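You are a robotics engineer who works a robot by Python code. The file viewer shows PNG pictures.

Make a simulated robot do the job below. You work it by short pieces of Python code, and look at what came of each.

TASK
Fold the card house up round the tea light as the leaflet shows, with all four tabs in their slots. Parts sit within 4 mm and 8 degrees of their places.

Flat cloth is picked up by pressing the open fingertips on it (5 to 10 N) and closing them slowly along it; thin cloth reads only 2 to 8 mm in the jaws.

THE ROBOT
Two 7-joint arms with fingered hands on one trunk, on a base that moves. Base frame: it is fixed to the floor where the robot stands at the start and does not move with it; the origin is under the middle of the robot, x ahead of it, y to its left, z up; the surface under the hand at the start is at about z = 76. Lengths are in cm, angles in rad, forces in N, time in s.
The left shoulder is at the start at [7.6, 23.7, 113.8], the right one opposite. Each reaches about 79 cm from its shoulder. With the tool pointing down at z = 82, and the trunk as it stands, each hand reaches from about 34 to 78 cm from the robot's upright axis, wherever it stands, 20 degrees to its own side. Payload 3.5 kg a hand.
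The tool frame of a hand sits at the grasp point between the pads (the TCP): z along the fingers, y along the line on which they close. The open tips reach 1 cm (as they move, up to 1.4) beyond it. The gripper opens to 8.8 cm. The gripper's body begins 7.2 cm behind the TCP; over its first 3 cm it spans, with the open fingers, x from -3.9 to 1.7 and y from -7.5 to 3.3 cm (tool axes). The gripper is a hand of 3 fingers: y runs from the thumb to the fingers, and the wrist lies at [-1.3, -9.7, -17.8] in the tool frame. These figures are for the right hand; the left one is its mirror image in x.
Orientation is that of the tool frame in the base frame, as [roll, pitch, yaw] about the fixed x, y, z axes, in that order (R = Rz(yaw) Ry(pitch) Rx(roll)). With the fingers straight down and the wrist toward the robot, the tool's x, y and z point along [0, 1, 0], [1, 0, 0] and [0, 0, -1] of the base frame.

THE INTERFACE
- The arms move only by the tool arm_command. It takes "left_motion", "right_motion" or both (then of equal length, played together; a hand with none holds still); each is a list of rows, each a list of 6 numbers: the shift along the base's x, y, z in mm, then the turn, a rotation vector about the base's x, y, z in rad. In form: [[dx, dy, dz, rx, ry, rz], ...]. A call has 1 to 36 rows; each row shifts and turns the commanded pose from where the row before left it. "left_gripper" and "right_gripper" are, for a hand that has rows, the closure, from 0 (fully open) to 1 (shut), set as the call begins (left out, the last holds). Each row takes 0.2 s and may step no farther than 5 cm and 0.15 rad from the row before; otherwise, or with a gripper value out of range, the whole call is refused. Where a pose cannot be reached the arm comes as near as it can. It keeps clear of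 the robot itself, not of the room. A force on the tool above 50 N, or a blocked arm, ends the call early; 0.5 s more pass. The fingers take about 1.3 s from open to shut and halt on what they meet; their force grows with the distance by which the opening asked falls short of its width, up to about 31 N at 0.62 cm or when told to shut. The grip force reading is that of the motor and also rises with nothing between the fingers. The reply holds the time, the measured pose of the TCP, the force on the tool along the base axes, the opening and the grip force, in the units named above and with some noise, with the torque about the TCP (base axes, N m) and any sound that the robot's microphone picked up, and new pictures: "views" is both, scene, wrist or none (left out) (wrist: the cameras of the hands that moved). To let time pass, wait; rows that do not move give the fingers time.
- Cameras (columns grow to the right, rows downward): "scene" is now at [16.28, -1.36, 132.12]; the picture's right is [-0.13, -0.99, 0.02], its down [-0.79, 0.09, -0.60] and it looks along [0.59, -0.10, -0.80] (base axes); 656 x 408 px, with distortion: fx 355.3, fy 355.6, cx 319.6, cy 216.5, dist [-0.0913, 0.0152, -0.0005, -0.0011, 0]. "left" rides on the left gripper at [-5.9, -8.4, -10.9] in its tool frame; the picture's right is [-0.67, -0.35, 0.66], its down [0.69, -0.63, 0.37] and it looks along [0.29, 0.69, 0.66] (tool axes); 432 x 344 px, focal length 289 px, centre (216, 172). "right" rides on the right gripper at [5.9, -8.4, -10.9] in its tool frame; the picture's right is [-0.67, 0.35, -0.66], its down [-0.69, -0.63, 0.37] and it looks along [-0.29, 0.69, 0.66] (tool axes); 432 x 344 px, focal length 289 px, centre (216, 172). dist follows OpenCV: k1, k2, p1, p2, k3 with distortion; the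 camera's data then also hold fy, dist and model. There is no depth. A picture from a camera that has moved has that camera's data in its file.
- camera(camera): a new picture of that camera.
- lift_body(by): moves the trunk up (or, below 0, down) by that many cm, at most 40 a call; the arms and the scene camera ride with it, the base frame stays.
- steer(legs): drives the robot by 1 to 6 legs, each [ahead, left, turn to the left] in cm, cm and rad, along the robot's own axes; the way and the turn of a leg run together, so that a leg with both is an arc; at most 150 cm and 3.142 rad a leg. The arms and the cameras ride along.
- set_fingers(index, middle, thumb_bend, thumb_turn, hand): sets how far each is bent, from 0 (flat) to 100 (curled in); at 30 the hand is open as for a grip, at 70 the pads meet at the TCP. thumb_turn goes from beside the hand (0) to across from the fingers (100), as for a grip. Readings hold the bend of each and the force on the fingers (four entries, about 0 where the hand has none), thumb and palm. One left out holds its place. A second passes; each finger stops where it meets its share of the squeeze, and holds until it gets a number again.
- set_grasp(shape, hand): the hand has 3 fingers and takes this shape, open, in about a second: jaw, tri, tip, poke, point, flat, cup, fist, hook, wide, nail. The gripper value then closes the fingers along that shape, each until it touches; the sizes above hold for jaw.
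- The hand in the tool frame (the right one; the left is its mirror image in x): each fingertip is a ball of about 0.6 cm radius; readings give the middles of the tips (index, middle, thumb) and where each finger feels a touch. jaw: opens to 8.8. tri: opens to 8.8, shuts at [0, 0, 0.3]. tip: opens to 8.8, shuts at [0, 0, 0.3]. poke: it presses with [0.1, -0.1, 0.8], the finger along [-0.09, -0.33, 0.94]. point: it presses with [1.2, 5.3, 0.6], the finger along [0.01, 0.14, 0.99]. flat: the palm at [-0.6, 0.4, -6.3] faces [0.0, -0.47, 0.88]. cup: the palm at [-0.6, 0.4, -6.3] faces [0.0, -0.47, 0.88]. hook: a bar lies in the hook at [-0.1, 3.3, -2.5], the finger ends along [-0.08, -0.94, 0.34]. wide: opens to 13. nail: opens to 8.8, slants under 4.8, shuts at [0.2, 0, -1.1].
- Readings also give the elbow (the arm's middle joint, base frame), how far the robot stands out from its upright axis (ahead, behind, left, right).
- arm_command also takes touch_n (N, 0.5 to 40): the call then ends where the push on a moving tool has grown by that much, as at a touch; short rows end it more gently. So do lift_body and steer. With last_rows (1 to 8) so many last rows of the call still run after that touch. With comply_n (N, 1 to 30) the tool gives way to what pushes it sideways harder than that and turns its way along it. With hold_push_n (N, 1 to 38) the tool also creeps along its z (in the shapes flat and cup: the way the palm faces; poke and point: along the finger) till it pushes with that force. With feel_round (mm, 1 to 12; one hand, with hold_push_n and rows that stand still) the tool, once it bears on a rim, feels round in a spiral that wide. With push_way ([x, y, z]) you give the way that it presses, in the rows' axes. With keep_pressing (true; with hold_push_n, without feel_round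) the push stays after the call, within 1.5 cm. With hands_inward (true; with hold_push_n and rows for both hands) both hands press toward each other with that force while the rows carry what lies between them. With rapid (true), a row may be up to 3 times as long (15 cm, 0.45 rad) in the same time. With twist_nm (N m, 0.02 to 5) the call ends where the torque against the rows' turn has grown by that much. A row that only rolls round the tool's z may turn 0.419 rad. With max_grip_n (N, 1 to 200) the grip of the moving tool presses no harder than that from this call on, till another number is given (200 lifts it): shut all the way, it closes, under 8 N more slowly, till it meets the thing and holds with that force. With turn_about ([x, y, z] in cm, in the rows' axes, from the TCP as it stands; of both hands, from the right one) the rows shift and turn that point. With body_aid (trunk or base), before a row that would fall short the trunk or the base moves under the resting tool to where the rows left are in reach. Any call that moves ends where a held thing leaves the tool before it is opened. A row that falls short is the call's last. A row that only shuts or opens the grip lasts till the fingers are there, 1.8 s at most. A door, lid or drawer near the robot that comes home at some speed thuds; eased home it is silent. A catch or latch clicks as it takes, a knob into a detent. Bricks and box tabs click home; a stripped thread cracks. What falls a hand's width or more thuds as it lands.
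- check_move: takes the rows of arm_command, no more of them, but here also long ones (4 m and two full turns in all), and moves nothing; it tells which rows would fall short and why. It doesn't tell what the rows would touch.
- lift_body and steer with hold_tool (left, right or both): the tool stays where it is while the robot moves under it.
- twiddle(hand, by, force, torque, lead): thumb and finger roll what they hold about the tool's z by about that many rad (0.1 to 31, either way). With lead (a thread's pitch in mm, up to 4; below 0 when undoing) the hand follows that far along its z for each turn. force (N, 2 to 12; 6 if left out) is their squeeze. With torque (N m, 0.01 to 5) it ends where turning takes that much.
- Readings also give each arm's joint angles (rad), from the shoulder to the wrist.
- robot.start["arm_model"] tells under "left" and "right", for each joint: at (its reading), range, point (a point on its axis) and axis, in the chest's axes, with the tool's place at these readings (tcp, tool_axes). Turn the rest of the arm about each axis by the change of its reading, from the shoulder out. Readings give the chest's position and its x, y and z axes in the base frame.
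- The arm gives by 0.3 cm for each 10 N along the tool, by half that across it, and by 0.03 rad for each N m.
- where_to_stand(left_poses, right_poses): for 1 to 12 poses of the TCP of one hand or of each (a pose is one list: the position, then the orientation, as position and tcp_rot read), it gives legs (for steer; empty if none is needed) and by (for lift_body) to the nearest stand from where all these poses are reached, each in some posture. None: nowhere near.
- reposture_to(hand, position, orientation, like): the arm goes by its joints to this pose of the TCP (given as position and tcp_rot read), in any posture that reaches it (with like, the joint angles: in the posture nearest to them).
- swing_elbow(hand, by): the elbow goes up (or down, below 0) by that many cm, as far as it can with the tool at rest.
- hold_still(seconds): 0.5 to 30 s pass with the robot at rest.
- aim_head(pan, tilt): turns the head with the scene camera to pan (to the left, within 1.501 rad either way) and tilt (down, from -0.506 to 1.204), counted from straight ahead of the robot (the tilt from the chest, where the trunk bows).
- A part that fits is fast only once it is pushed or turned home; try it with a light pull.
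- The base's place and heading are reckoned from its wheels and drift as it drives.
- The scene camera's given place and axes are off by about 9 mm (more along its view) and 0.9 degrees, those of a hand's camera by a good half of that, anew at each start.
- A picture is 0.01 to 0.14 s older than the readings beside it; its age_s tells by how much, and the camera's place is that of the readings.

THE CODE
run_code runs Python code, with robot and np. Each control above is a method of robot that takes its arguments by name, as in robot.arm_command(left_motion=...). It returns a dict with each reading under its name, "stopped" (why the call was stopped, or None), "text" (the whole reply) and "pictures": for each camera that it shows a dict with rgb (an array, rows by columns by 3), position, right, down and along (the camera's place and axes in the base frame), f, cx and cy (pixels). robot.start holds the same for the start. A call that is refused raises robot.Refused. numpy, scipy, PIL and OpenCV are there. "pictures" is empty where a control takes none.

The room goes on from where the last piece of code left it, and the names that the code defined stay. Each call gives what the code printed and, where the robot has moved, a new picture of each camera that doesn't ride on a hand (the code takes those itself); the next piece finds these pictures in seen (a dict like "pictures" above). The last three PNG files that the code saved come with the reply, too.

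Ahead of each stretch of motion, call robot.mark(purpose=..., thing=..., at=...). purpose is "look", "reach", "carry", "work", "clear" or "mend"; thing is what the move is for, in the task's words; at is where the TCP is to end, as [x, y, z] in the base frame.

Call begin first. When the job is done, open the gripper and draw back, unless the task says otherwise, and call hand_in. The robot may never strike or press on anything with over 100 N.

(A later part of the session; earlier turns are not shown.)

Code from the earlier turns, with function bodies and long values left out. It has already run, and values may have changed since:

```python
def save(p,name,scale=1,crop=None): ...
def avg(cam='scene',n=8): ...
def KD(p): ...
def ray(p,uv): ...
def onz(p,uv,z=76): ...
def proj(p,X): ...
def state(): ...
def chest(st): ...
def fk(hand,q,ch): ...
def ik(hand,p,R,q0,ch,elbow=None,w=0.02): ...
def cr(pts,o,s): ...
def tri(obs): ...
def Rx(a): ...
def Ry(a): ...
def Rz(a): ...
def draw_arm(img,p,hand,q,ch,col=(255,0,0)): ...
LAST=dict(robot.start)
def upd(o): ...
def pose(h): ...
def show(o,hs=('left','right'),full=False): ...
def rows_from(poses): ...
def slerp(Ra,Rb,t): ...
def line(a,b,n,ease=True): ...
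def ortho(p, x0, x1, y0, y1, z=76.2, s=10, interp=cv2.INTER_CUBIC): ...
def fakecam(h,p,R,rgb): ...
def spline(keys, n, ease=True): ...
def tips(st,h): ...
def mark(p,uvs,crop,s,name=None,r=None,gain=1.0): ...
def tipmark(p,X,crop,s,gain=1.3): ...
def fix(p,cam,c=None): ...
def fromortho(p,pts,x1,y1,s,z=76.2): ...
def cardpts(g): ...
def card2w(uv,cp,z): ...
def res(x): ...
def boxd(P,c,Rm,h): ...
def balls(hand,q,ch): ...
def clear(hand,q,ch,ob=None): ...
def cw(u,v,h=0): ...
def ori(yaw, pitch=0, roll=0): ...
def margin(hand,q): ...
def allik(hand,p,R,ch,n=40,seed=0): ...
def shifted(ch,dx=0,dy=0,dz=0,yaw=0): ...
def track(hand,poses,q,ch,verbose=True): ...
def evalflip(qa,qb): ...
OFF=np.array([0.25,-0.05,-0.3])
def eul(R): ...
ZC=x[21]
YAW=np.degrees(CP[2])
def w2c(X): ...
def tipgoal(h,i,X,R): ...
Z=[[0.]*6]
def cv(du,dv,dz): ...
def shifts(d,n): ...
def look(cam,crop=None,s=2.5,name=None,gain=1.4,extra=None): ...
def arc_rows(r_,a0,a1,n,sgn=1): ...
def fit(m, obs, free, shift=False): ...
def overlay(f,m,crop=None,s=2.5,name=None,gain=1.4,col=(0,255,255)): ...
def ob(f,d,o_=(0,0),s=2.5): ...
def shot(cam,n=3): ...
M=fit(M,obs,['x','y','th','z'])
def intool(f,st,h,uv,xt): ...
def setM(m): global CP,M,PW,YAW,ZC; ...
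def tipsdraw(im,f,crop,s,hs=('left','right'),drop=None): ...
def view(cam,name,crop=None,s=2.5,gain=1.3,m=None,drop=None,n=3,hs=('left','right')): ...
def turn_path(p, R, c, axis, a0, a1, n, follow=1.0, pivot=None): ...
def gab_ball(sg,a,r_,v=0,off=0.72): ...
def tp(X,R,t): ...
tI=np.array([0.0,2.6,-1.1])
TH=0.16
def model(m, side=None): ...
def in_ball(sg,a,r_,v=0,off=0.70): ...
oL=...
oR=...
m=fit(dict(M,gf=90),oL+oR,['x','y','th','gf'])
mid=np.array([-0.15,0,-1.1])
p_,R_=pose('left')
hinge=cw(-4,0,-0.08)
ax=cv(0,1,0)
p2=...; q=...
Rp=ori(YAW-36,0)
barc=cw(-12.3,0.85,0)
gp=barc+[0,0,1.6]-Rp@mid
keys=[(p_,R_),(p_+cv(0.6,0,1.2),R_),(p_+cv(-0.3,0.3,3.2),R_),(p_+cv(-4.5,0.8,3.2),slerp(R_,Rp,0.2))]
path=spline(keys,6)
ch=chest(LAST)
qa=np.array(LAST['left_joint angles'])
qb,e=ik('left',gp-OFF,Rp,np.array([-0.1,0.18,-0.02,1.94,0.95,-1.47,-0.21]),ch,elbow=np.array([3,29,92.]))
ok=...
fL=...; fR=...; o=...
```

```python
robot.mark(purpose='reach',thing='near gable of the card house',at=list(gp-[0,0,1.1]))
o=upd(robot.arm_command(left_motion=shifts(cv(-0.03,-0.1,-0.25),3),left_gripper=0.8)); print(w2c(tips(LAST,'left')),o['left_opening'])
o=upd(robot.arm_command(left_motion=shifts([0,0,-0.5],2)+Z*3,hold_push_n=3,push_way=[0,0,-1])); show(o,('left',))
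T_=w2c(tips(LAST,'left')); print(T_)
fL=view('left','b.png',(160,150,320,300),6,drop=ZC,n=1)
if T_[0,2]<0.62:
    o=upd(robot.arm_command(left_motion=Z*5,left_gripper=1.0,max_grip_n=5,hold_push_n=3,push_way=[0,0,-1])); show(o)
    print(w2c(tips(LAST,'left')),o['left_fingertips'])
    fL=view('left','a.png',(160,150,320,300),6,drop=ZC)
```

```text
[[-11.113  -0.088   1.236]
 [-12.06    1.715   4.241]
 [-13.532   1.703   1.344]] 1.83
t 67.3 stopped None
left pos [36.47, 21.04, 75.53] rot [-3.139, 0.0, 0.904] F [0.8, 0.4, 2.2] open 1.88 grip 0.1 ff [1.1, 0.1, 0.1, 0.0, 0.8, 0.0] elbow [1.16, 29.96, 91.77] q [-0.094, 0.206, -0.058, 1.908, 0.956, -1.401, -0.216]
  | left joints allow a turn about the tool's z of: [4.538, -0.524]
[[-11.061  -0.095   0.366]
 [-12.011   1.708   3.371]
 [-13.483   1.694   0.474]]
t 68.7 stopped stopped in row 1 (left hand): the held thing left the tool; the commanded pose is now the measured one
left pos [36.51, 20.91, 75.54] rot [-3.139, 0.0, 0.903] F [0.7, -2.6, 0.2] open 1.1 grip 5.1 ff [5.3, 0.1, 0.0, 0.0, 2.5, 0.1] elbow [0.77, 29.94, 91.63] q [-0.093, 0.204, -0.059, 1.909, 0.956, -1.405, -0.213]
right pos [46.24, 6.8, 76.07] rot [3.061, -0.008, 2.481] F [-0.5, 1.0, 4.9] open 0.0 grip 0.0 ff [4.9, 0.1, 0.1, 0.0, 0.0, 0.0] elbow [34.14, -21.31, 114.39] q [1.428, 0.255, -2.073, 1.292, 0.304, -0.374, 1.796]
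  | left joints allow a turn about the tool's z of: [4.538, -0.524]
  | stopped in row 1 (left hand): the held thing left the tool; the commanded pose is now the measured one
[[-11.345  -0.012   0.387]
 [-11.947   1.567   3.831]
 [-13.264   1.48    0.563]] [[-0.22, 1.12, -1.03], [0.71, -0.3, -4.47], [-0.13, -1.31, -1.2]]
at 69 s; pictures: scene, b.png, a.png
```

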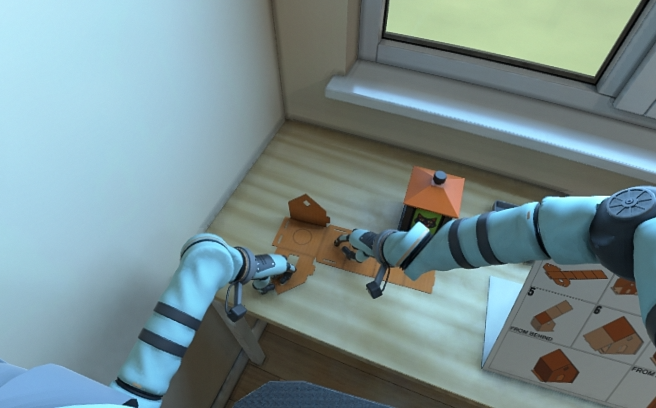

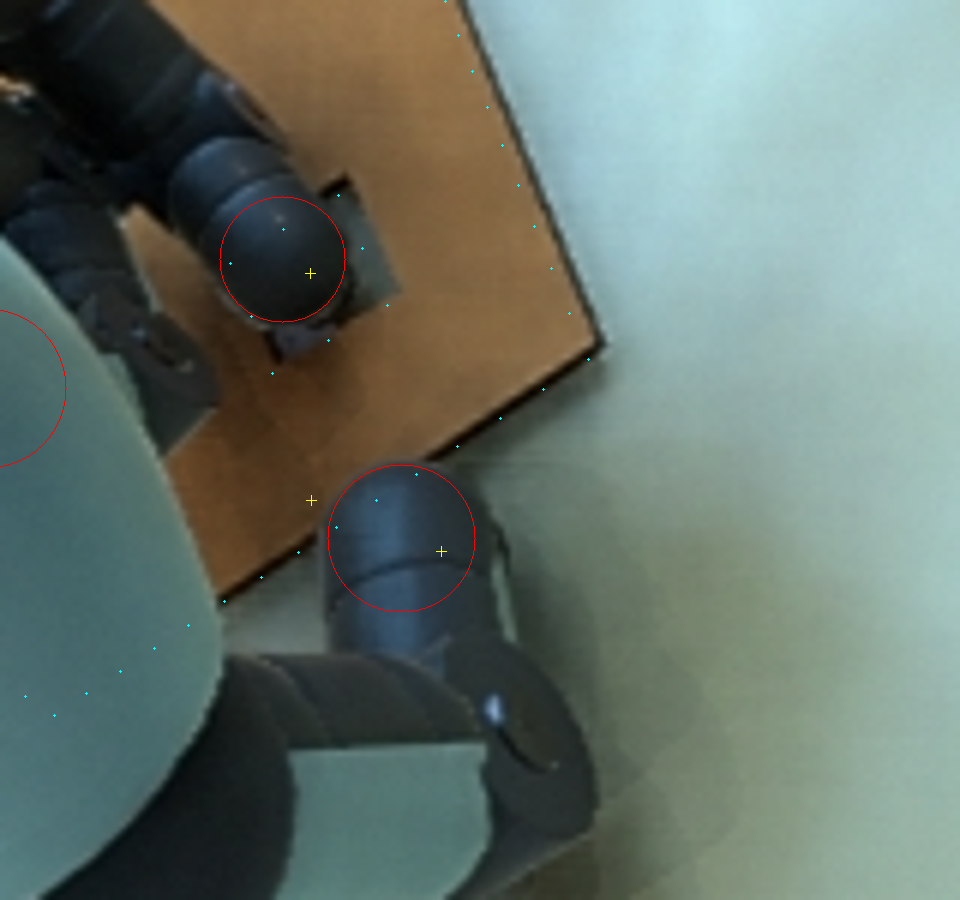

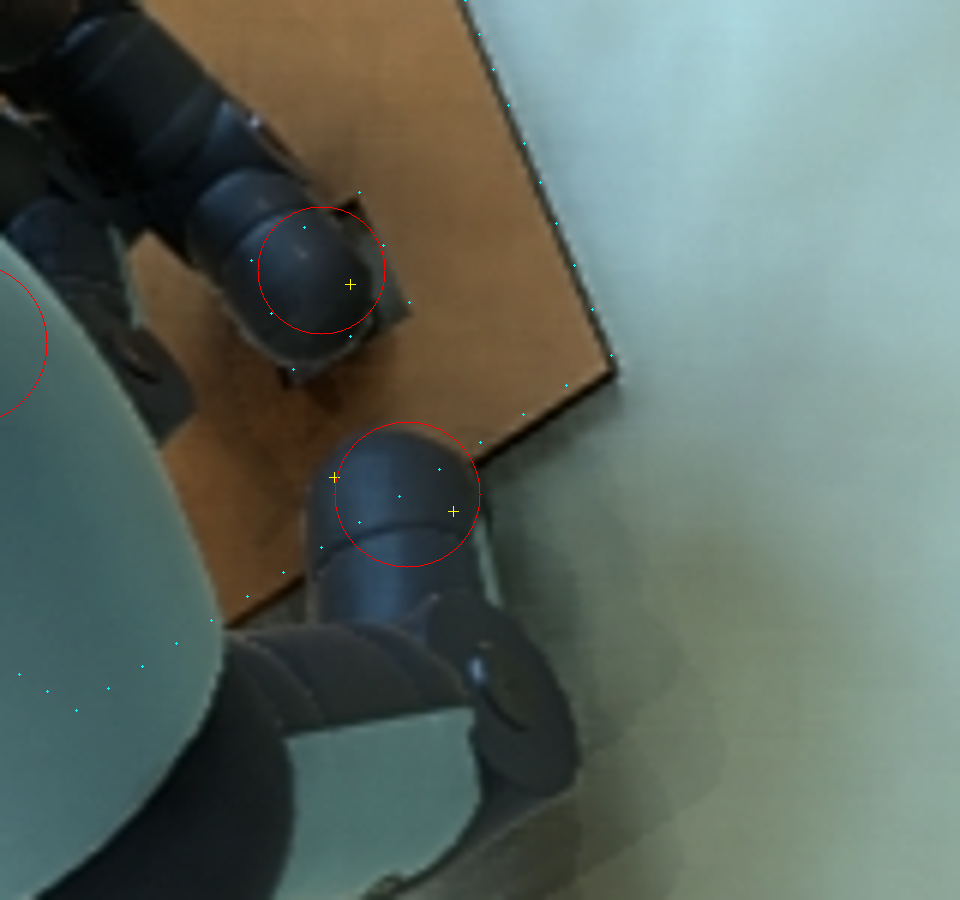

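```python
hinge=cw(-4.05,0,-0.08); ax=cv(0,1,0)
p_,R_=pose('left'); piv=tips(LAST,'left')[[0,2]].mean(0)
path=turn_path(p_,R_,hinge,ax,0,18,6,pivot=piv)
robot.mark(purpose='work',thing='near gable of the card house',at=list(path[-1][0]))
o=upd(robot.arm_command(left_motion=rows_from(path))); show(o)
print(w2c(tips(LAST,'left')),o['left_fingertips'])
m=dict(M,gn=18)
fL=view('left','a.png',m=m); fR=view('right','b.png',m=m)
```

```text
t 70.4 stopped None
left pos [36.76, 20.97, 77.84] rot [-2.888, 0.184, 0.923] F [2.2, -1.7, -0.8] open 1.04 grip 3.2 ff [3.2, 0.1, 0.0, 0.0, 1.2, 0.0] elbow [7.4, 31.83, 92.36] q [0.11, 0.267, -0.066, 1.833, 1.216, -1.894, 0.206]
right pos [46.14, 6.92, 76.19] rot [3.061, -0.007, 2.482] F [-0.9, 1.9, 3.7] open 0.0 grip 0.0 ff [4.5, 0.0, 0.0, 0.1, 0.0, 0.1] elbow [34.19, -21.51, 114.19] q [1.429, 0.255, -2.073, 1.293, 0.305, -0.374, 1.794]
  | left joints allow a turn about the tool's z of: [4.363, -1.396]
[[-10.888  -0.07    2.394]
 [-10.232   1.547   5.865]
 [-12.594   1.561   3.149]] [[-0.36, 1.15, -1.0], [0.68, -0.15, -4.51], [-0.13, -1.31, -1.2]]
at 70 s; pictures: scene, a.png, b.png
```

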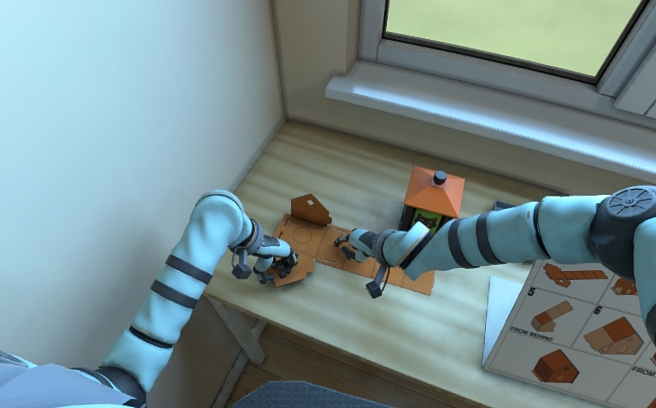

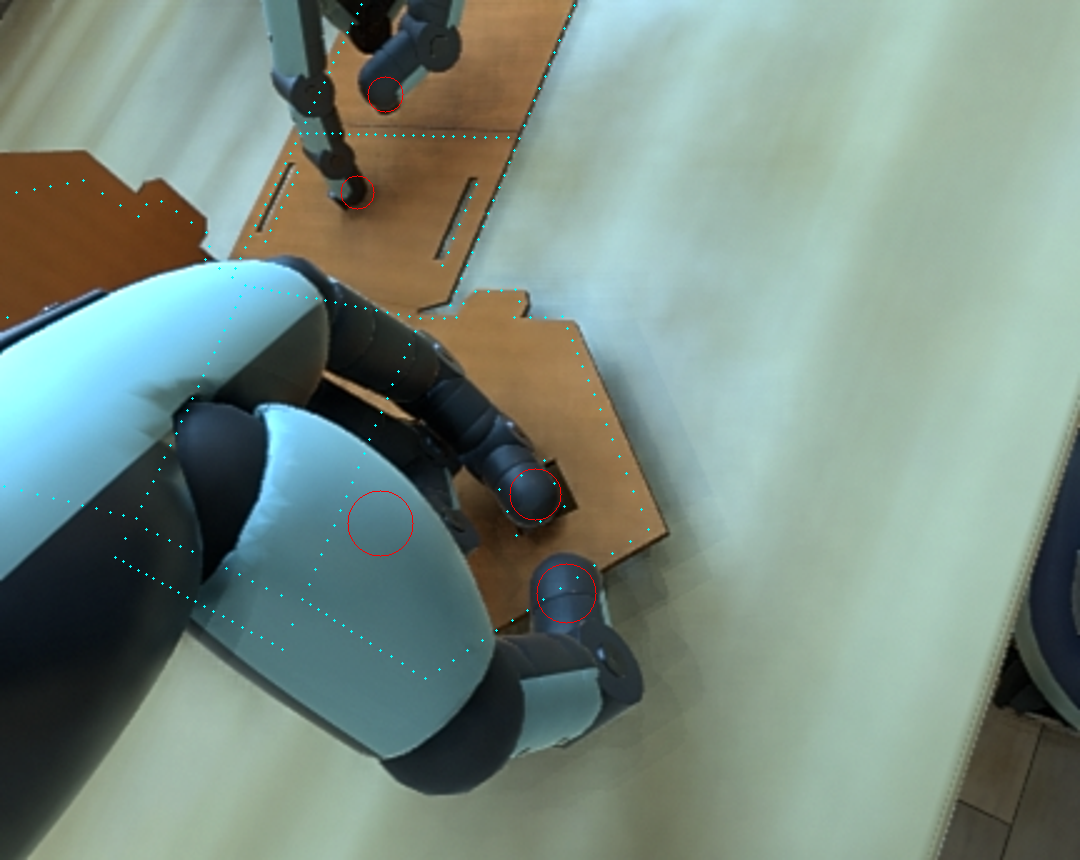

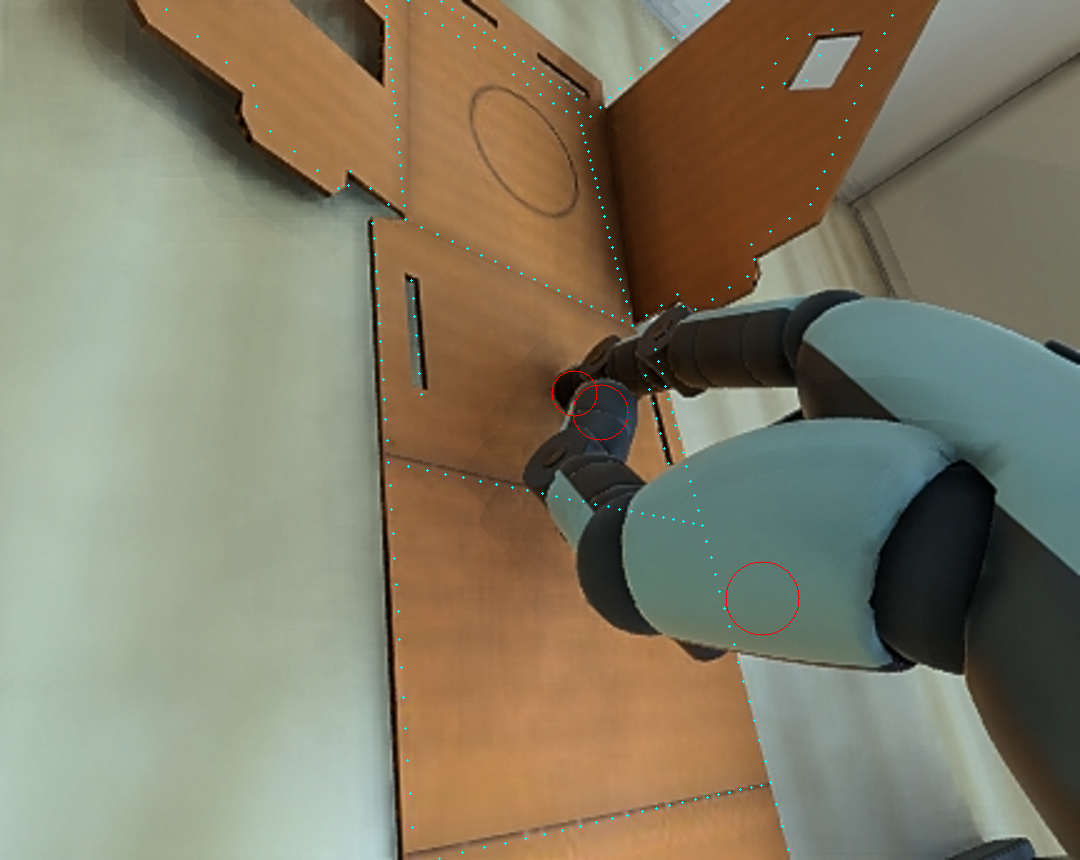

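```python
p_,R_=pose('left'); piv=tips(LAST,'left')[[0,2]].mean(0)
path=turn_path(p_,R_,cw(-3.95,0,0.1),ax,17,55,10,follow=0.92,pivot=piv)
path=[(p+cv(0.12,-0.1,0)*min(1,i/2),R) for i,(p,R) in enumerate(path)]
ch=chest(LAST); track('left',path[5::5],np.array(LAST['left_joint angles']),ch)
robot.mark(purpose='work',thing='near gable of the card house',at=list(path[-1][0]))
o=upd(robot.arm_command(left_motion=rows_from(path),left_gripper=1.0,max_grip_n=5)); show(o)
print(w2c(tips(LAST,'left')),o['left_fingertips'],o['stands out'])
m=dict(M,gn=55)
fL=view('left','a.png',m=m); fR=view('right','b.png',m=m)
```

```text
[37.8 20.8 80.3] [ 0.35  0.39 -0.18  1.62  1.6  -2.2   0.59] 0.0 m 0.66 [14.8 34.4 95.2] {'wall': (3.9, 'upper'), 'table': (7.9, 'hand')}
[39.6 20.7 82.4] [ 0.6   0.46 -0.33  1.27  1.96 -2.39  0.81] 0.0 m 0.48 [21.7 34.6 99.3] {'wall': (2.8, 'upper')}
t 73.3 stopped stopped in row 10 (left hand): the held thing left the tool; the commanded pose is now the measured one
left pos [39.39, 20.69, 82.57] rot [-2.32, 0.488, 1.117] F [-0.4, -0.8, -0.3] open 0.0 grip 1.0 ff [0.1, 0.0, 0.0, 0.0, 0.0, 0.0] elbow [21.31, 33.75, 98.57] q [0.581, 0.422, -0.271, 1.285, 1.957, -2.466, 0.853]
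right pos [46.18, 6.93, 76.15] rot [3.059, -0.004, 2.48] F [0.1, 0.6, 4.9] open 0.0 grip 0.0 ff [6.0, 0.0, 0.0, 0.0, 0.1, 0.1] elbow [34.07, -21.01, 113.98] q [1.426, 0.257, -2.07, 1.295, 0.304, -0.379, 1.794]
  | left joints allow a turn about the tool's z of: [0.873, -2.094]
  | stopped in row 10 (left hand): the held thing left the tool; the commanded pose is now the measured one
[[-8.323  0.312  6.934]
 [-5.965  1.497  8.705]
 [-8.752  0.891  7.57 ]] [[-0.27, 0.34, -1.06], [0.69, -0.35, -4.01], [-0.25, -0.62, -1.1]] [55.3, 23.0, 40.8, 30.1]
at 73 s; pictures: scene, a.png, b.png
```

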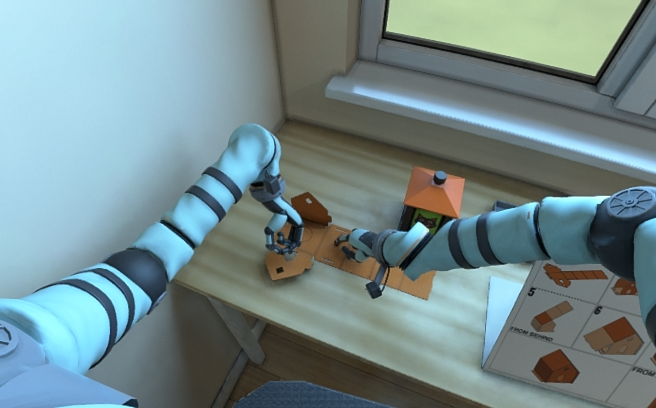

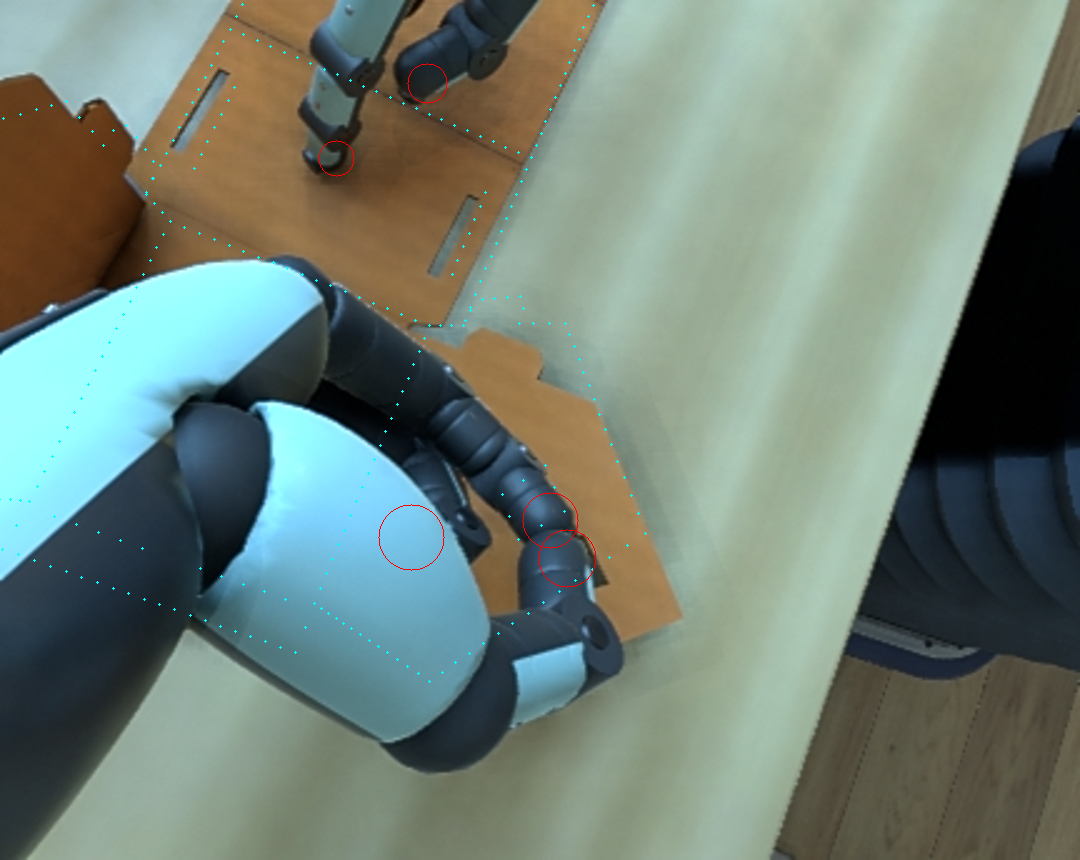

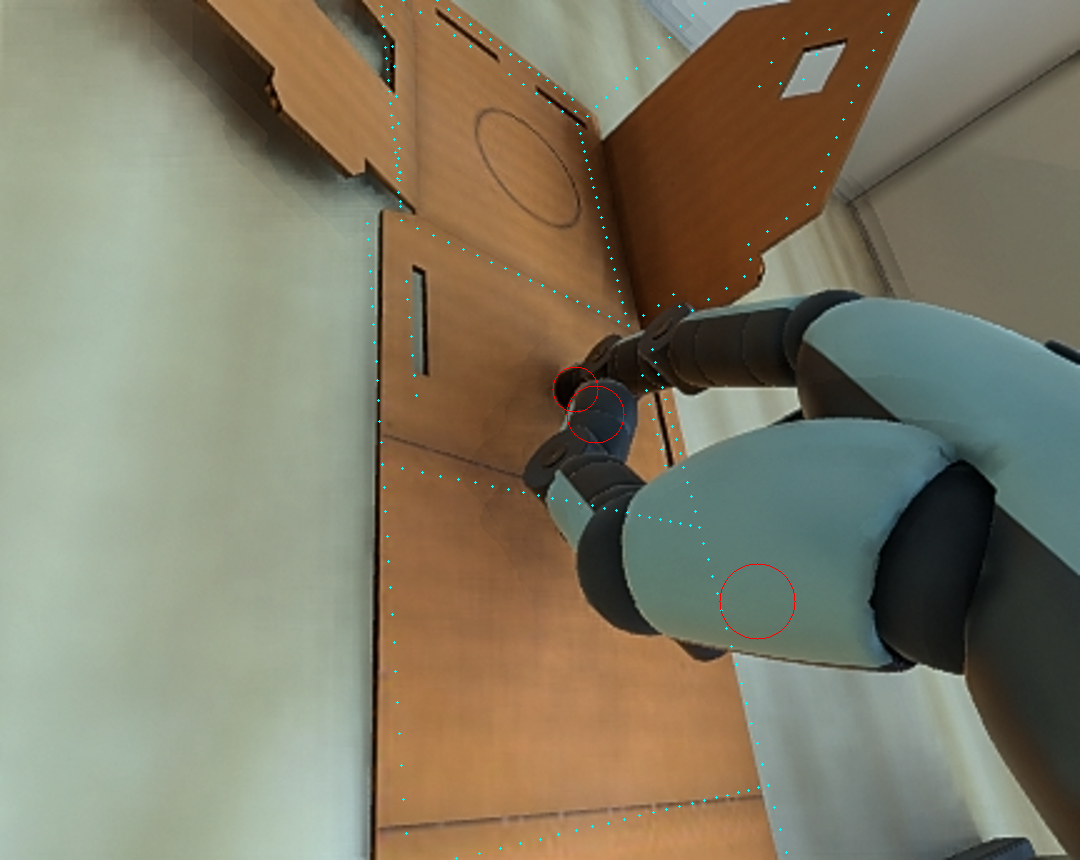

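```python
oL=ob(fL,dict(nt=(681,617),neR=(594,402),hnR=(410,330),sn=(441,323),c1n=(521,162),c1f=(225,12),sf=(130,170),feR=(33,77)))
oR=ob(fR,dict(hnR=(415,211),sn=(383,212),c1n=(383,436),hfL=(603,141),feR=(820,213),fD0=(781,98),fD2=(847,38),c2f=(762,795),c2n=(378,828),feL=(737,14),nT5=(274,66),nT0=(367,161)))
m=fit(dict(M,gn=20),oL+oR,['x','y','th','gf','gn']); setM(m)
fit(m,oR,['x','y','z','th','gf','gn']);
print(w2c(tips(LAST,'left')),w2c(tips(LAST,'right')))
```

```text
{'x': 49.42, 'y': 19.68, 'th': -6.62, 'gf': 89.15, 'gn': 18.82} res [ 0.5  0.1 -0.4  0.9 -0.9  1.   0.6  2.5  0.4  3.6  2.   4.5  1.2  3.9  3.4  3.4  1.2  1.1  1.   0.8  0.7  1.  -1.3  0.4 -0.5  1.5 -1.7  2.9 -0.3  5.2 -0.5
 -0.2  2.1  0.6  0.8  1.2  1.6  2.  -0.   0.2]
{'x': 49.37, 'y': 19.65, 'z': 76.28, 'th': -6.9, 'gf': 90.67, 'gn': 17.82} res [ 1.2 -0.4  0.9 -0.9  0.  -0.5 -0.6 -0.1 -0.6 -0.5 -1.9  0.7 -0.6  2.1  0.1  0.7  0.5  0.8  0.7 -0.9  0.   0.2 -0.6 -1.4]
[[-9.132 -0.5    6.934]
 [-6.865  0.852  8.705]
 [-9.602  0.047  7.57 ]] [[  0.037  -7.909   0.484]
 [ -1.522 -14.377   4.657]
 [ -1.783 -10.188   2.454]]
at 73 s; pictures: none, as the robot has not moved
```

```python
M['gf']=90.0; M['gn']=18.2
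tT=np.array([-0.1,-2.2,-1.2])
p_,R_=pose('left'); Ra=ori(YAW-10,12)
keys=[(p_,R_),tp(cw(-13.5,0.6,7.5),slerp(R_,Ra,0.55),tT),tp(cw(-16,0.2,5.0),Ra,tT)]
path=spline(keys,12); rows=rows_from(path); print(np.linalg.norm(np.array(rows)[:,3:],axis=1).max())
ch=chest(LAST); track('left',path[3::3],np.array(LAST['left_joint angles']),ch)
robot.mark(purpose='work',thing='near gable of the card house',at=list(path[-1][0]))
o=upd(robot.arm_command(left_motion=rows,left_gripper=0.65)); show(o,('left',)); print(o['left_fingertips'],o['left_bend'])
o=upd(robot.set_fingers(index=5,middle=5,hand='left')); print(o['left_fingertips'],o['left_bend']); print(w2c(tips(LAST,'left')))
fL=view('left','a.png',drop=ZC)
```

```text
0.12317581127552588
[38.7 20.7 82.5] [ 0.4   0.4  -0.16  1.6   1.7  -2.32  0.79] 0.0 m 0.55 [16.4 34.3 95.9] {'wall': (3.8, 'upper')}
[37.7 20.8 82. ] [ 0.15  0.34 -0.09  1.94  1.28 -1.97  0.57] 0.0 m 0.58 [ 8.8 33.7 93.2] {'wall': (5.2, 'upper')}
[36.7 21.  81.3] [-0.11  0.29 -0.11  2.12  0.86 -1.49  0.33] 0.0 m 0.39 [ 0.6 32.4 92.4] {'wall': (7.5, 'upper')}
[35.9 21.1 80.5] [-0.27  0.24 -0.14  2.16  0.59 -1.09  0.16] 0.0 m 0.35 [-4.8 30.7 92.9] {}
t 76.2 stopped None
left pos [35.86, 21.21, 80.46] rot [2.928, 0.003, 1.286] F [-0.9, -0.2, 0.2] open 3.08 grip 0.1 ff [0.1, 0.1, 0.0, 0.0, 0.1, 0.0] elbow [-4.85, 29.89, 92.64] q [-0.276, 0.213, -0.129, 2.149, 0.595, -1.086, 0.131]
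  | left joints allow a turn about the tool's z of: [5.934, -0.349]
[[-0.07, 2.25, -1.16], [0.7, -0.27, -3.92], [-0.11, -2.27, -1.13]] [65.0, 93.0, 47.0, 100.0]
[[-0.41, 2.44, -0.7], [0.81, -0.2, -3.4], [-0.11, -2.27, -1.13]] [59.0, 89.0, 46.0, 100.0]
[[-11.369  -0.972   5.603]
 [-14.27    0.768   7.678]
 [-15.946   0.113   5.023]]
at 77 s; pictures: scene, a.png
```

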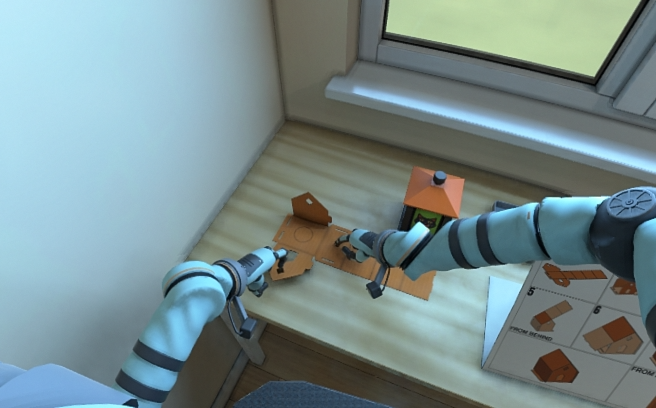

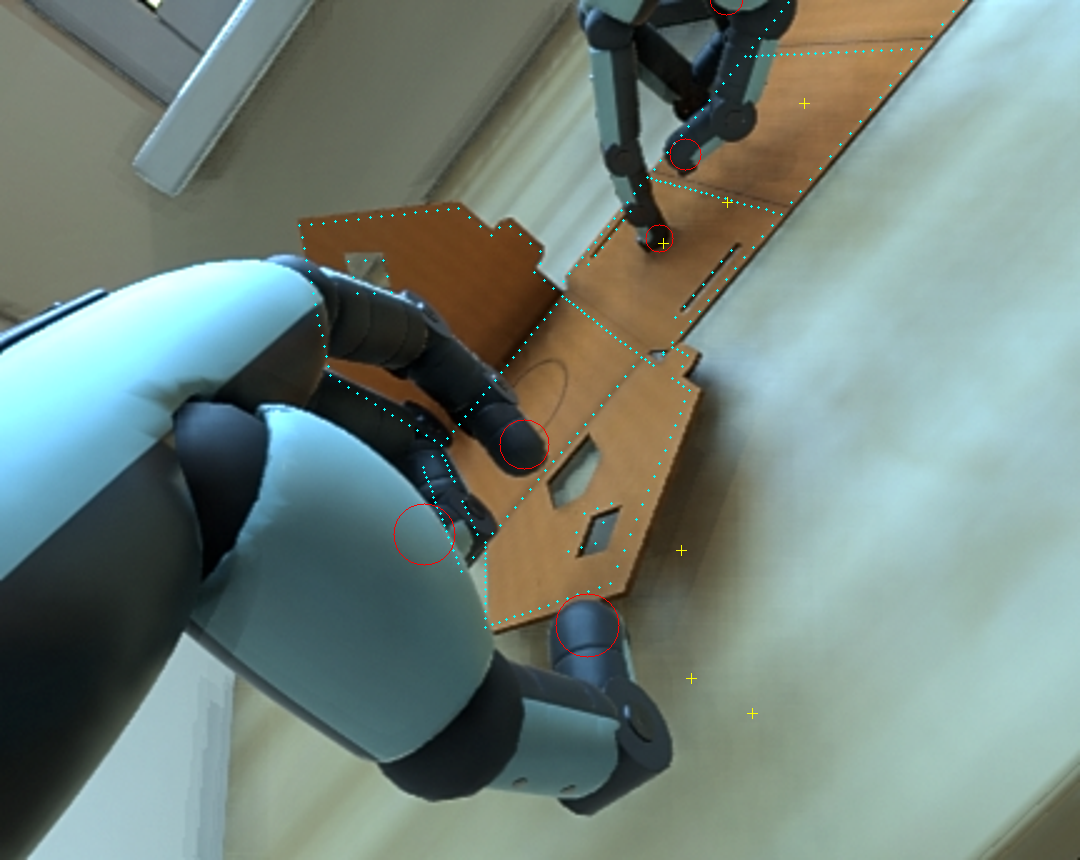

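```python
print(o['text'][-900:])
o=upd(robot.arm_command(left_motion=Z,max_grip_n=200)); print(o['left_fingertips'],o['left_bend'])
if o['left_bend'][0]>15:
    o=upd(robot.set_fingers(index=5,middle=5,hand='left')); print(o['left_fingertips'],o['left_bend'])
show(o); print(w2c(tips(LAST,'left')))
fL=view('left','a.png',drop=ZC)
```

```text
t_elbow: [-4.85, 29.89, 92.64]
right_position: [46.15, 6.79, 76.13]
right_tcp_rot: [3.057, -0.005, 2.481]
right_wrist_force: [-0.7, -0.4, 5.8]
right_mean force: [0.3, 0.66, 5.33]
right_still pressing with: 5
right_torque: [0.28, -0.13, -0.02]
right_opening: 0.0
right_grasp_force: 0.0
right_shape: point
right_bend: [29.0, 100.0, 98.0, 87.0]
right_finger forces: [6.1, 0.1, 0.1, 0.1, 0.0, 0.0]
right_fingertips: [[1.22, 5.19, 0.1], [-0.87, -0.64, -4.76], [1.52, 2.61, -2.27]]
right_touch: [[1.2, 5.27, 0.31], -, -]
right_joint angles: [1.424, 0.257, -2.07, 1.29, 0.305, -0.374, 1.791]
right_elbow: [34.27, -21.45, 114.19]
trunk travel left (down, up): [-29.1, 16.3]
robot x, y, heading: [0.38, 0.13, -0.002]
stands out: [49.5, 23.0, 35.5, 30.1]
chest position: [-0.76, 0.08, 121.61]
chest axes: [[0.9973, -0.0001, -0.0729], [0.0, 1.0, -0.0005], [0.0729, 0.0005, 0.9973]]
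head pan, tilt: [0.302, 0.85]
[[-0.75, 5.25, -0.77], [0.82, 1.41, -1.57], [-0.11, -2.35, -1.12]] [31.0, 73.0, 39.0, 100.0]
[[-0.93, 7.65, -1.64], [0.83, 6.1, -0.45], [-0.11, -2.35, -1.12]] [4.0, 22.0, 42.0, 100.0]
t 79.4 stopped None
left pos [35.98, 21.06, 80.58] rot [2.928, 0.003, 1.286] F [-0.9, 0.4, -0.8] open 8.46 grip 0.0 ff [0.0, 0.1, 0.1, 0.1, 0.1, 0.1] elbow [-4.85, 29.89, 92.64] q [-0.274, 0.211, -0.131, 2.15, 0.595, -1.089, 0.133]
right pos [46.19, 6.86, 76.16] rot [3.062, -0.007, 2.482] F [-0.1, -0.1, 4.6] open 8.05 grip 0.0 ff [4.5, 0.1, 0.0, 0.0, 0.1, 0.0] elbow [34.03, -21.43, 114.28] q [1.428, 0.251, -2.073, 1.286, 0.309, -0.37, 1.789]
[[ -6.635  -2.283   7.627]
 [ -7.584  -0.34    6.13 ]
 [-16.023   0.145   4.997]]
at 79 s; pictures: scene, a.png
```

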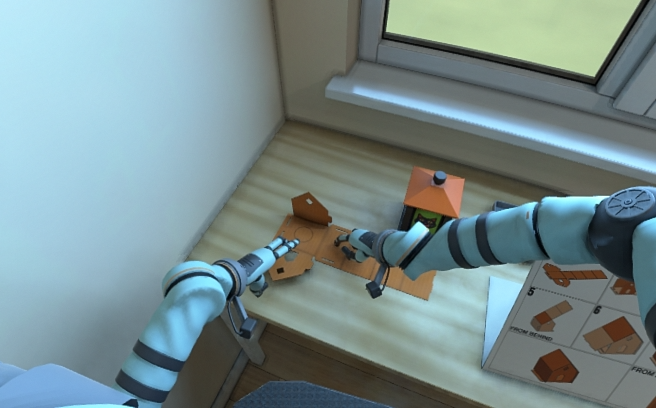

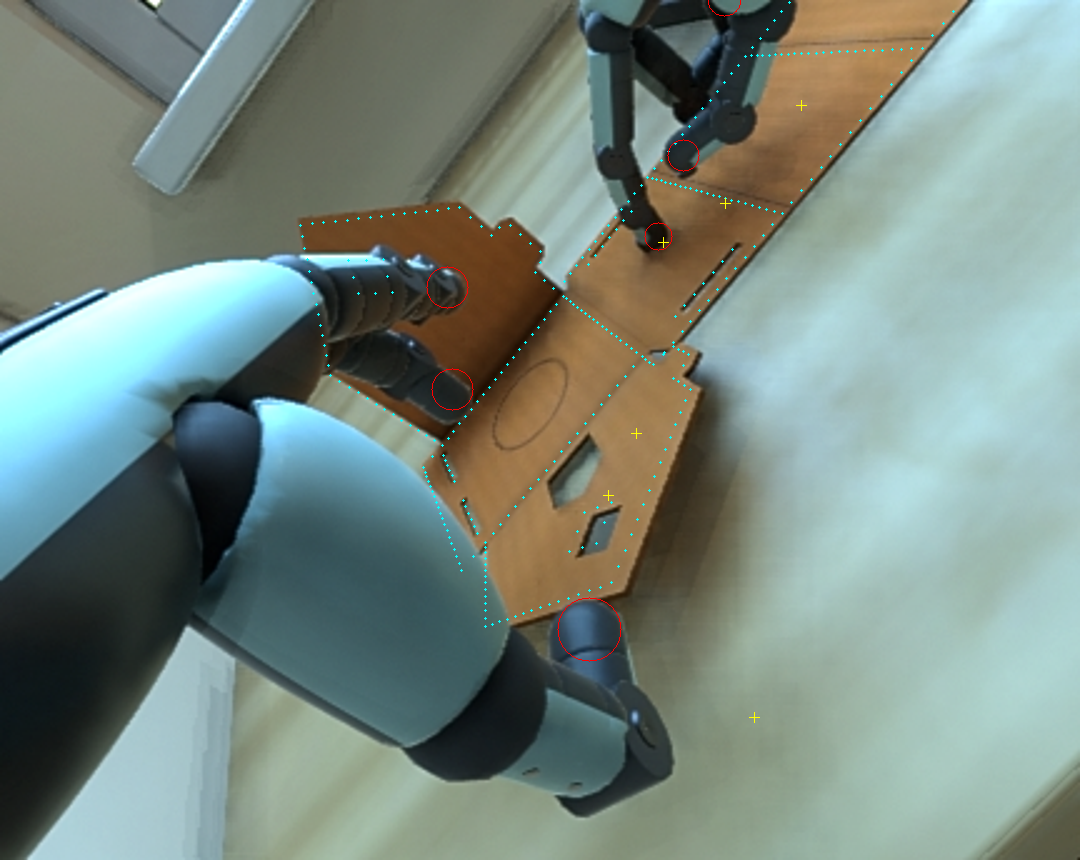

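```python
oL=ob(fL,dict(nt=(626,592),neR=(698,388),sn=(683,340),c1n=(786,207),c2n=(936,39),hfR=(560,290),feR=(461,203),ft=(298,219),nD2=(611,546),hnL=(481,551)))
m=fit(M,oL,['x','y','z','gf','gn'])
gn0=m['gn']
tT=np.array(LAST['left_fingertips'][2]); p_,R_=pose('left'); Ra=ori(YAW-10,12)
b0=gab_ball(-1,gn0,9.1,off=0.8)-[0,0,TH/2]; h0=w2c(b0)[0,2]; print(gn0,w2c(b0))
if 12<gn0<22:
    path=spline([(p_,R_),tp(cw(-15.9,0.1,2.6),Ra,tT),tp(cw(-15.0,0,h0-0.05),Ra,tT),tp(b0,Ra,tT)],7)
    angs=np.r_[np.linspace(gn0,125,13)[1:],130,133]
    path+=[tp(gab_ball(-1,a,9.1,off=0.75)-[0,0,TH/2],ori(YAW-10,12+12*min(1,(a-gn0)/70)),tT) for a in angs]
    ch=chest(LAST); track('left',path[7::5],np.array(LAST['left_joint angles']),ch)
    robot.mark(purpose='work',thing='near gable of the card house',at=list(path[-1][0]))
    o=upd(robot.arm_command(left_motion=rows_from(path))); show(o); print(w2c(tips(LAST,'left')),o['left_bend'])
    fL1=view('left','c.png',m=dict(M,gn=133),n=1); fR1=view('right','b.png',m=dict(M,gn=133),n=1)
    Rb=path[-1][1]
    path=[path[-1]]+[tp(gab_ball(-1,a,9.1,off=0.75)-[0,0,TH/2],Rb,tT) for a in (124,112,101,94,90,87,84)]
    o=upd(robot.arm_command(left_motion=rows_from(path))); show(o,('left',)); print(w2c(tips(LAST,'left')))
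    fL=view('left','a.png',m=dict(M,gn=90)); fR=view('right','b.png',m=dict(M,gn=90))
```

```text
{'x': 48.9, 'y': 19.55, 'z': 76.43, 'gf': 91.53, 'gn': 17.09} res [ 0.1 -0.3  1.5  0.2 -5.1  3.4  2.  -0.5 -0.2 -1.3  2.2  0.8 -0.1 -0.4 -0.3  0.4 -1.5  0.8  2.3 -3.2]
17.086330400535626 [[-12.933   0.      1.829]]
[39.  20.5 77.4] [-0.17  0.2  -0.14  1.97  0.56 -1.01  0.1 ] 0.0 m 0.54 [-1.9 29.6 92. ] {'table': (5.0, 'hand')}
[43.1 20.1 83.5] [-0.09  0.2  -0.11  2.05  0.6  -1.03  0.12] 0.0 m 0.47 [ 0.8 29.8 91.7] {}
[49.9 19.3 85. ] [ 0.1   0.19 -0.09  1.87  0.59 -0.95  0.1 ] 0.0 m 0.59 [ 6.8 29.5 91.8] {}
t 84.1 stopped None
left pos [53.47, 18.87, 83.12] rot [2.729, -0.005, 1.276] F [-0.7, -0.8, 0.2] open 8.46 grip 0.3 ff [0.0, 0.1, 0.0, 0.0, 0.7, 0.0] elbow [10.39, 29.99, 92.42] q [0.201, 0.22, -0.124, 1.693, 0.569, -0.843, 0.091]
right pos [46.21, 6.83, 76.16] rot [3.059, -0.005, 2.481] F [0.3, 1.5, 5.4] open 0.0 grip 0.1 ff [5.3, 0.0, 0.0, 0.0, 0.0, 0.0] elbow [34.26, -21.69, 114.16] q [1.428, 0.257, -2.07, 1.295, 0.309, -0.379, 1.789]
  | left joints allow a turn about the tool's z of: [5.934, -0.349]
[[10.198 -2.404 11.505]
 [11.242 -0.681 11.24 ]
 [ 1.543 -0.121  6.981]] [4.0, 6.0, 37.0, 100.0]
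t 86.0 stopped None
left pos [46.2, 19.73, 84.91] rot [2.729, -0.004, 1.276] F [-0.2, 0.0, -1.6] open 8.45 grip 0.1 ff [0.0, 0.1, 0.1, 0.0, 0.0, 0.0] elbow [3.47, 31.08, 91.79] q [-0.014, 0.241, -0.126, 1.991, 0.579, -0.941, 0.141]
  | left joints allow a turn about the tool's z of: [5.934, -0.349]
[[ 2.878 -2.383 13.296]
 [ 3.922 -0.661 13.03 ]
 [-5.626 -0.113  8.826]]
at 86 s; pictures: scene, c.png, a.png, b.png
```

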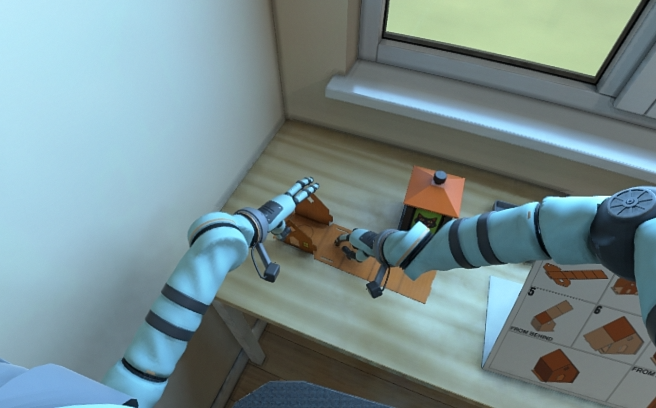

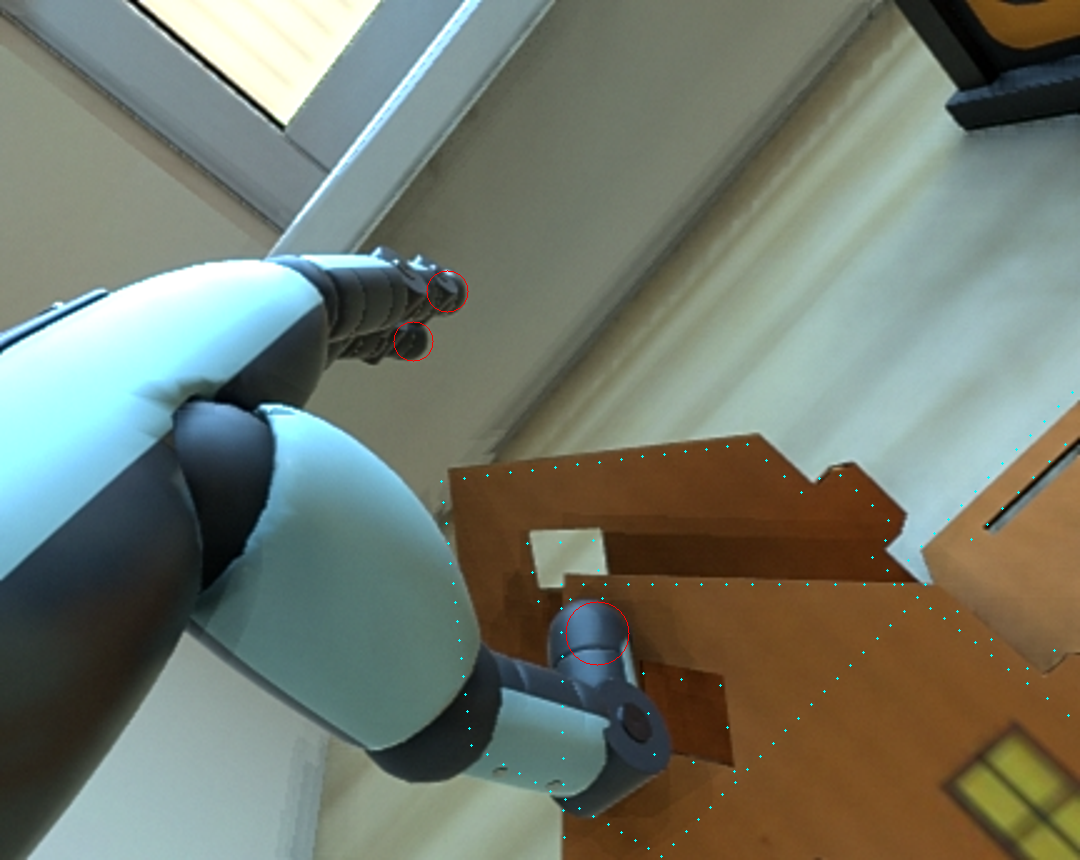

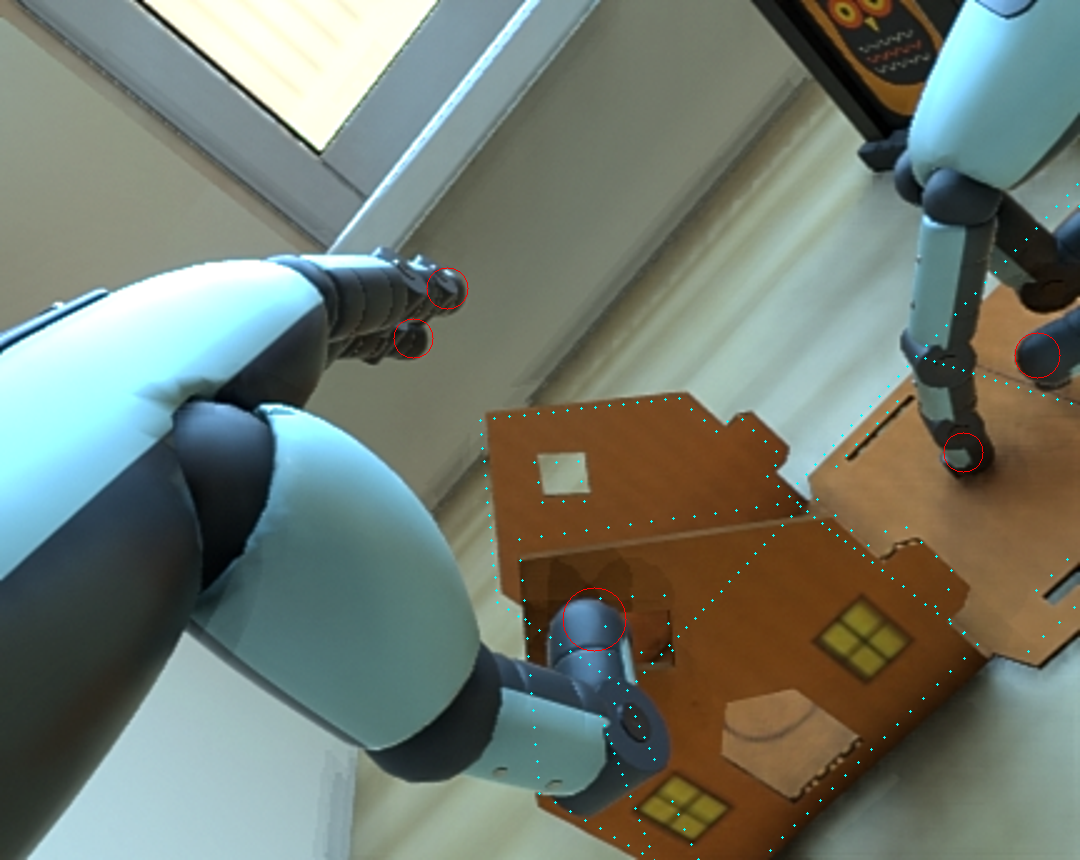

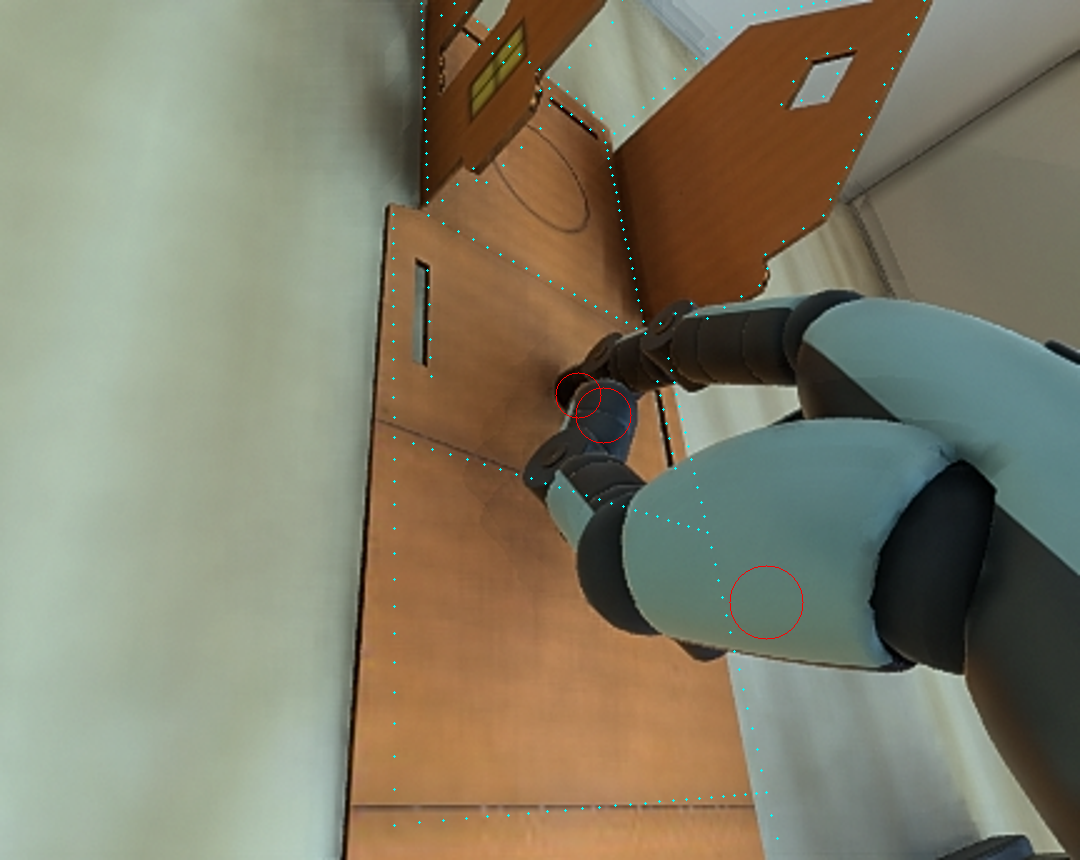

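```python
M['side']={'n':-1}
oL=ob(fL,dict(nt=(520,561),neR=(826,520),neL=(538,806),ft=(485,413),feR=(686,393),hfR=(808,512),sf=(812,480),sn=(1041,663),fD2=(538,455),fD0=(590,492),nD0=(676,666)))
oR=ob(fR,dict(hnR=(427,205),sn=(389,206),c1n=(377,420),hfL=(611,154),feR=(826,217),fD0=(792,108),fD2=(856,50),c2f=(753,805),c2n=(352,806),feL=(752,27),flf=(607,130),nT0=(463,161)))
m=fit(dict(M,gn=90),oL+oR,['x','y','th','gf','gn']); 
fit(m,oL,['x','y','z','th','gf','gn']);fit(m,oR,['x','y','z','th','gf','gn']); setM(m)
print(w2c(tips(LAST,'left')),w2c(tips(LAST,'right')))
fS=view('scene','a.png',(240,150,460,320),6)
```

```text
{'x': 49.47, 'y': 19.63, 'th': -9.19, 'gf': 89.6, 'gn': 87.2} res [-0.7  0.   0.7 -1.2 -0.5 -0.1 -0.4 -0.1 -0.6  0.  -0.5 -3.7 -2.8 -0.3 -5.3 -0.7  0.2  0.1 -0.7  0.9 -1.   0.3 -1.5  1.2 -0.6 -0.5 -1.1  0.9 -0.2 -1.7 -1.
  1.1 -2.9  1.  -0.5  2.4 -0.4  0.4 -0.6  2.5 -0.8 -0.6  0.3 -1.4 -1.8 -2.5]
{'x': 49.28, 'y': 19.65, 'z': 76.12, 'th': -9.06, 'gf': 87.06, 'gn': 89.03} res [-0.1 -1.1  1.6 -0.9  0.4  0.3  0.  -0.6 -0.4  0.2  1.  -2.3 -1.3  1.  -1.6  1.9  0.5 -0.1 -0.3  1.  -0.1  0.6]
{'x': 49.56, 'y': 19.64, 'z': 76.21, 'th': -9.46, 'gf': 90.25, 'gn': 90.76} res [-0.3  0.9  0.7 -0.9 -0.  -0.1  0.8 -1.4 -0.6  0.6 -2.5  0.8 -0.2  1.9  0.   0.2 -0.   0.7 -0.3 -0.7  1.3 -1.   1.2 -1.8]
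[[ 2.918 -2.213 13.296]
 [ 3.884 -0.446 13.03 ]
 [-5.679 -0.326  8.826]] [[  0.318  -7.995   0.366]
 [ -0.908 -14.431   4.647]
 [ -1.363 -10.257   2.445]]
at 86 s; pictures: a.png
```

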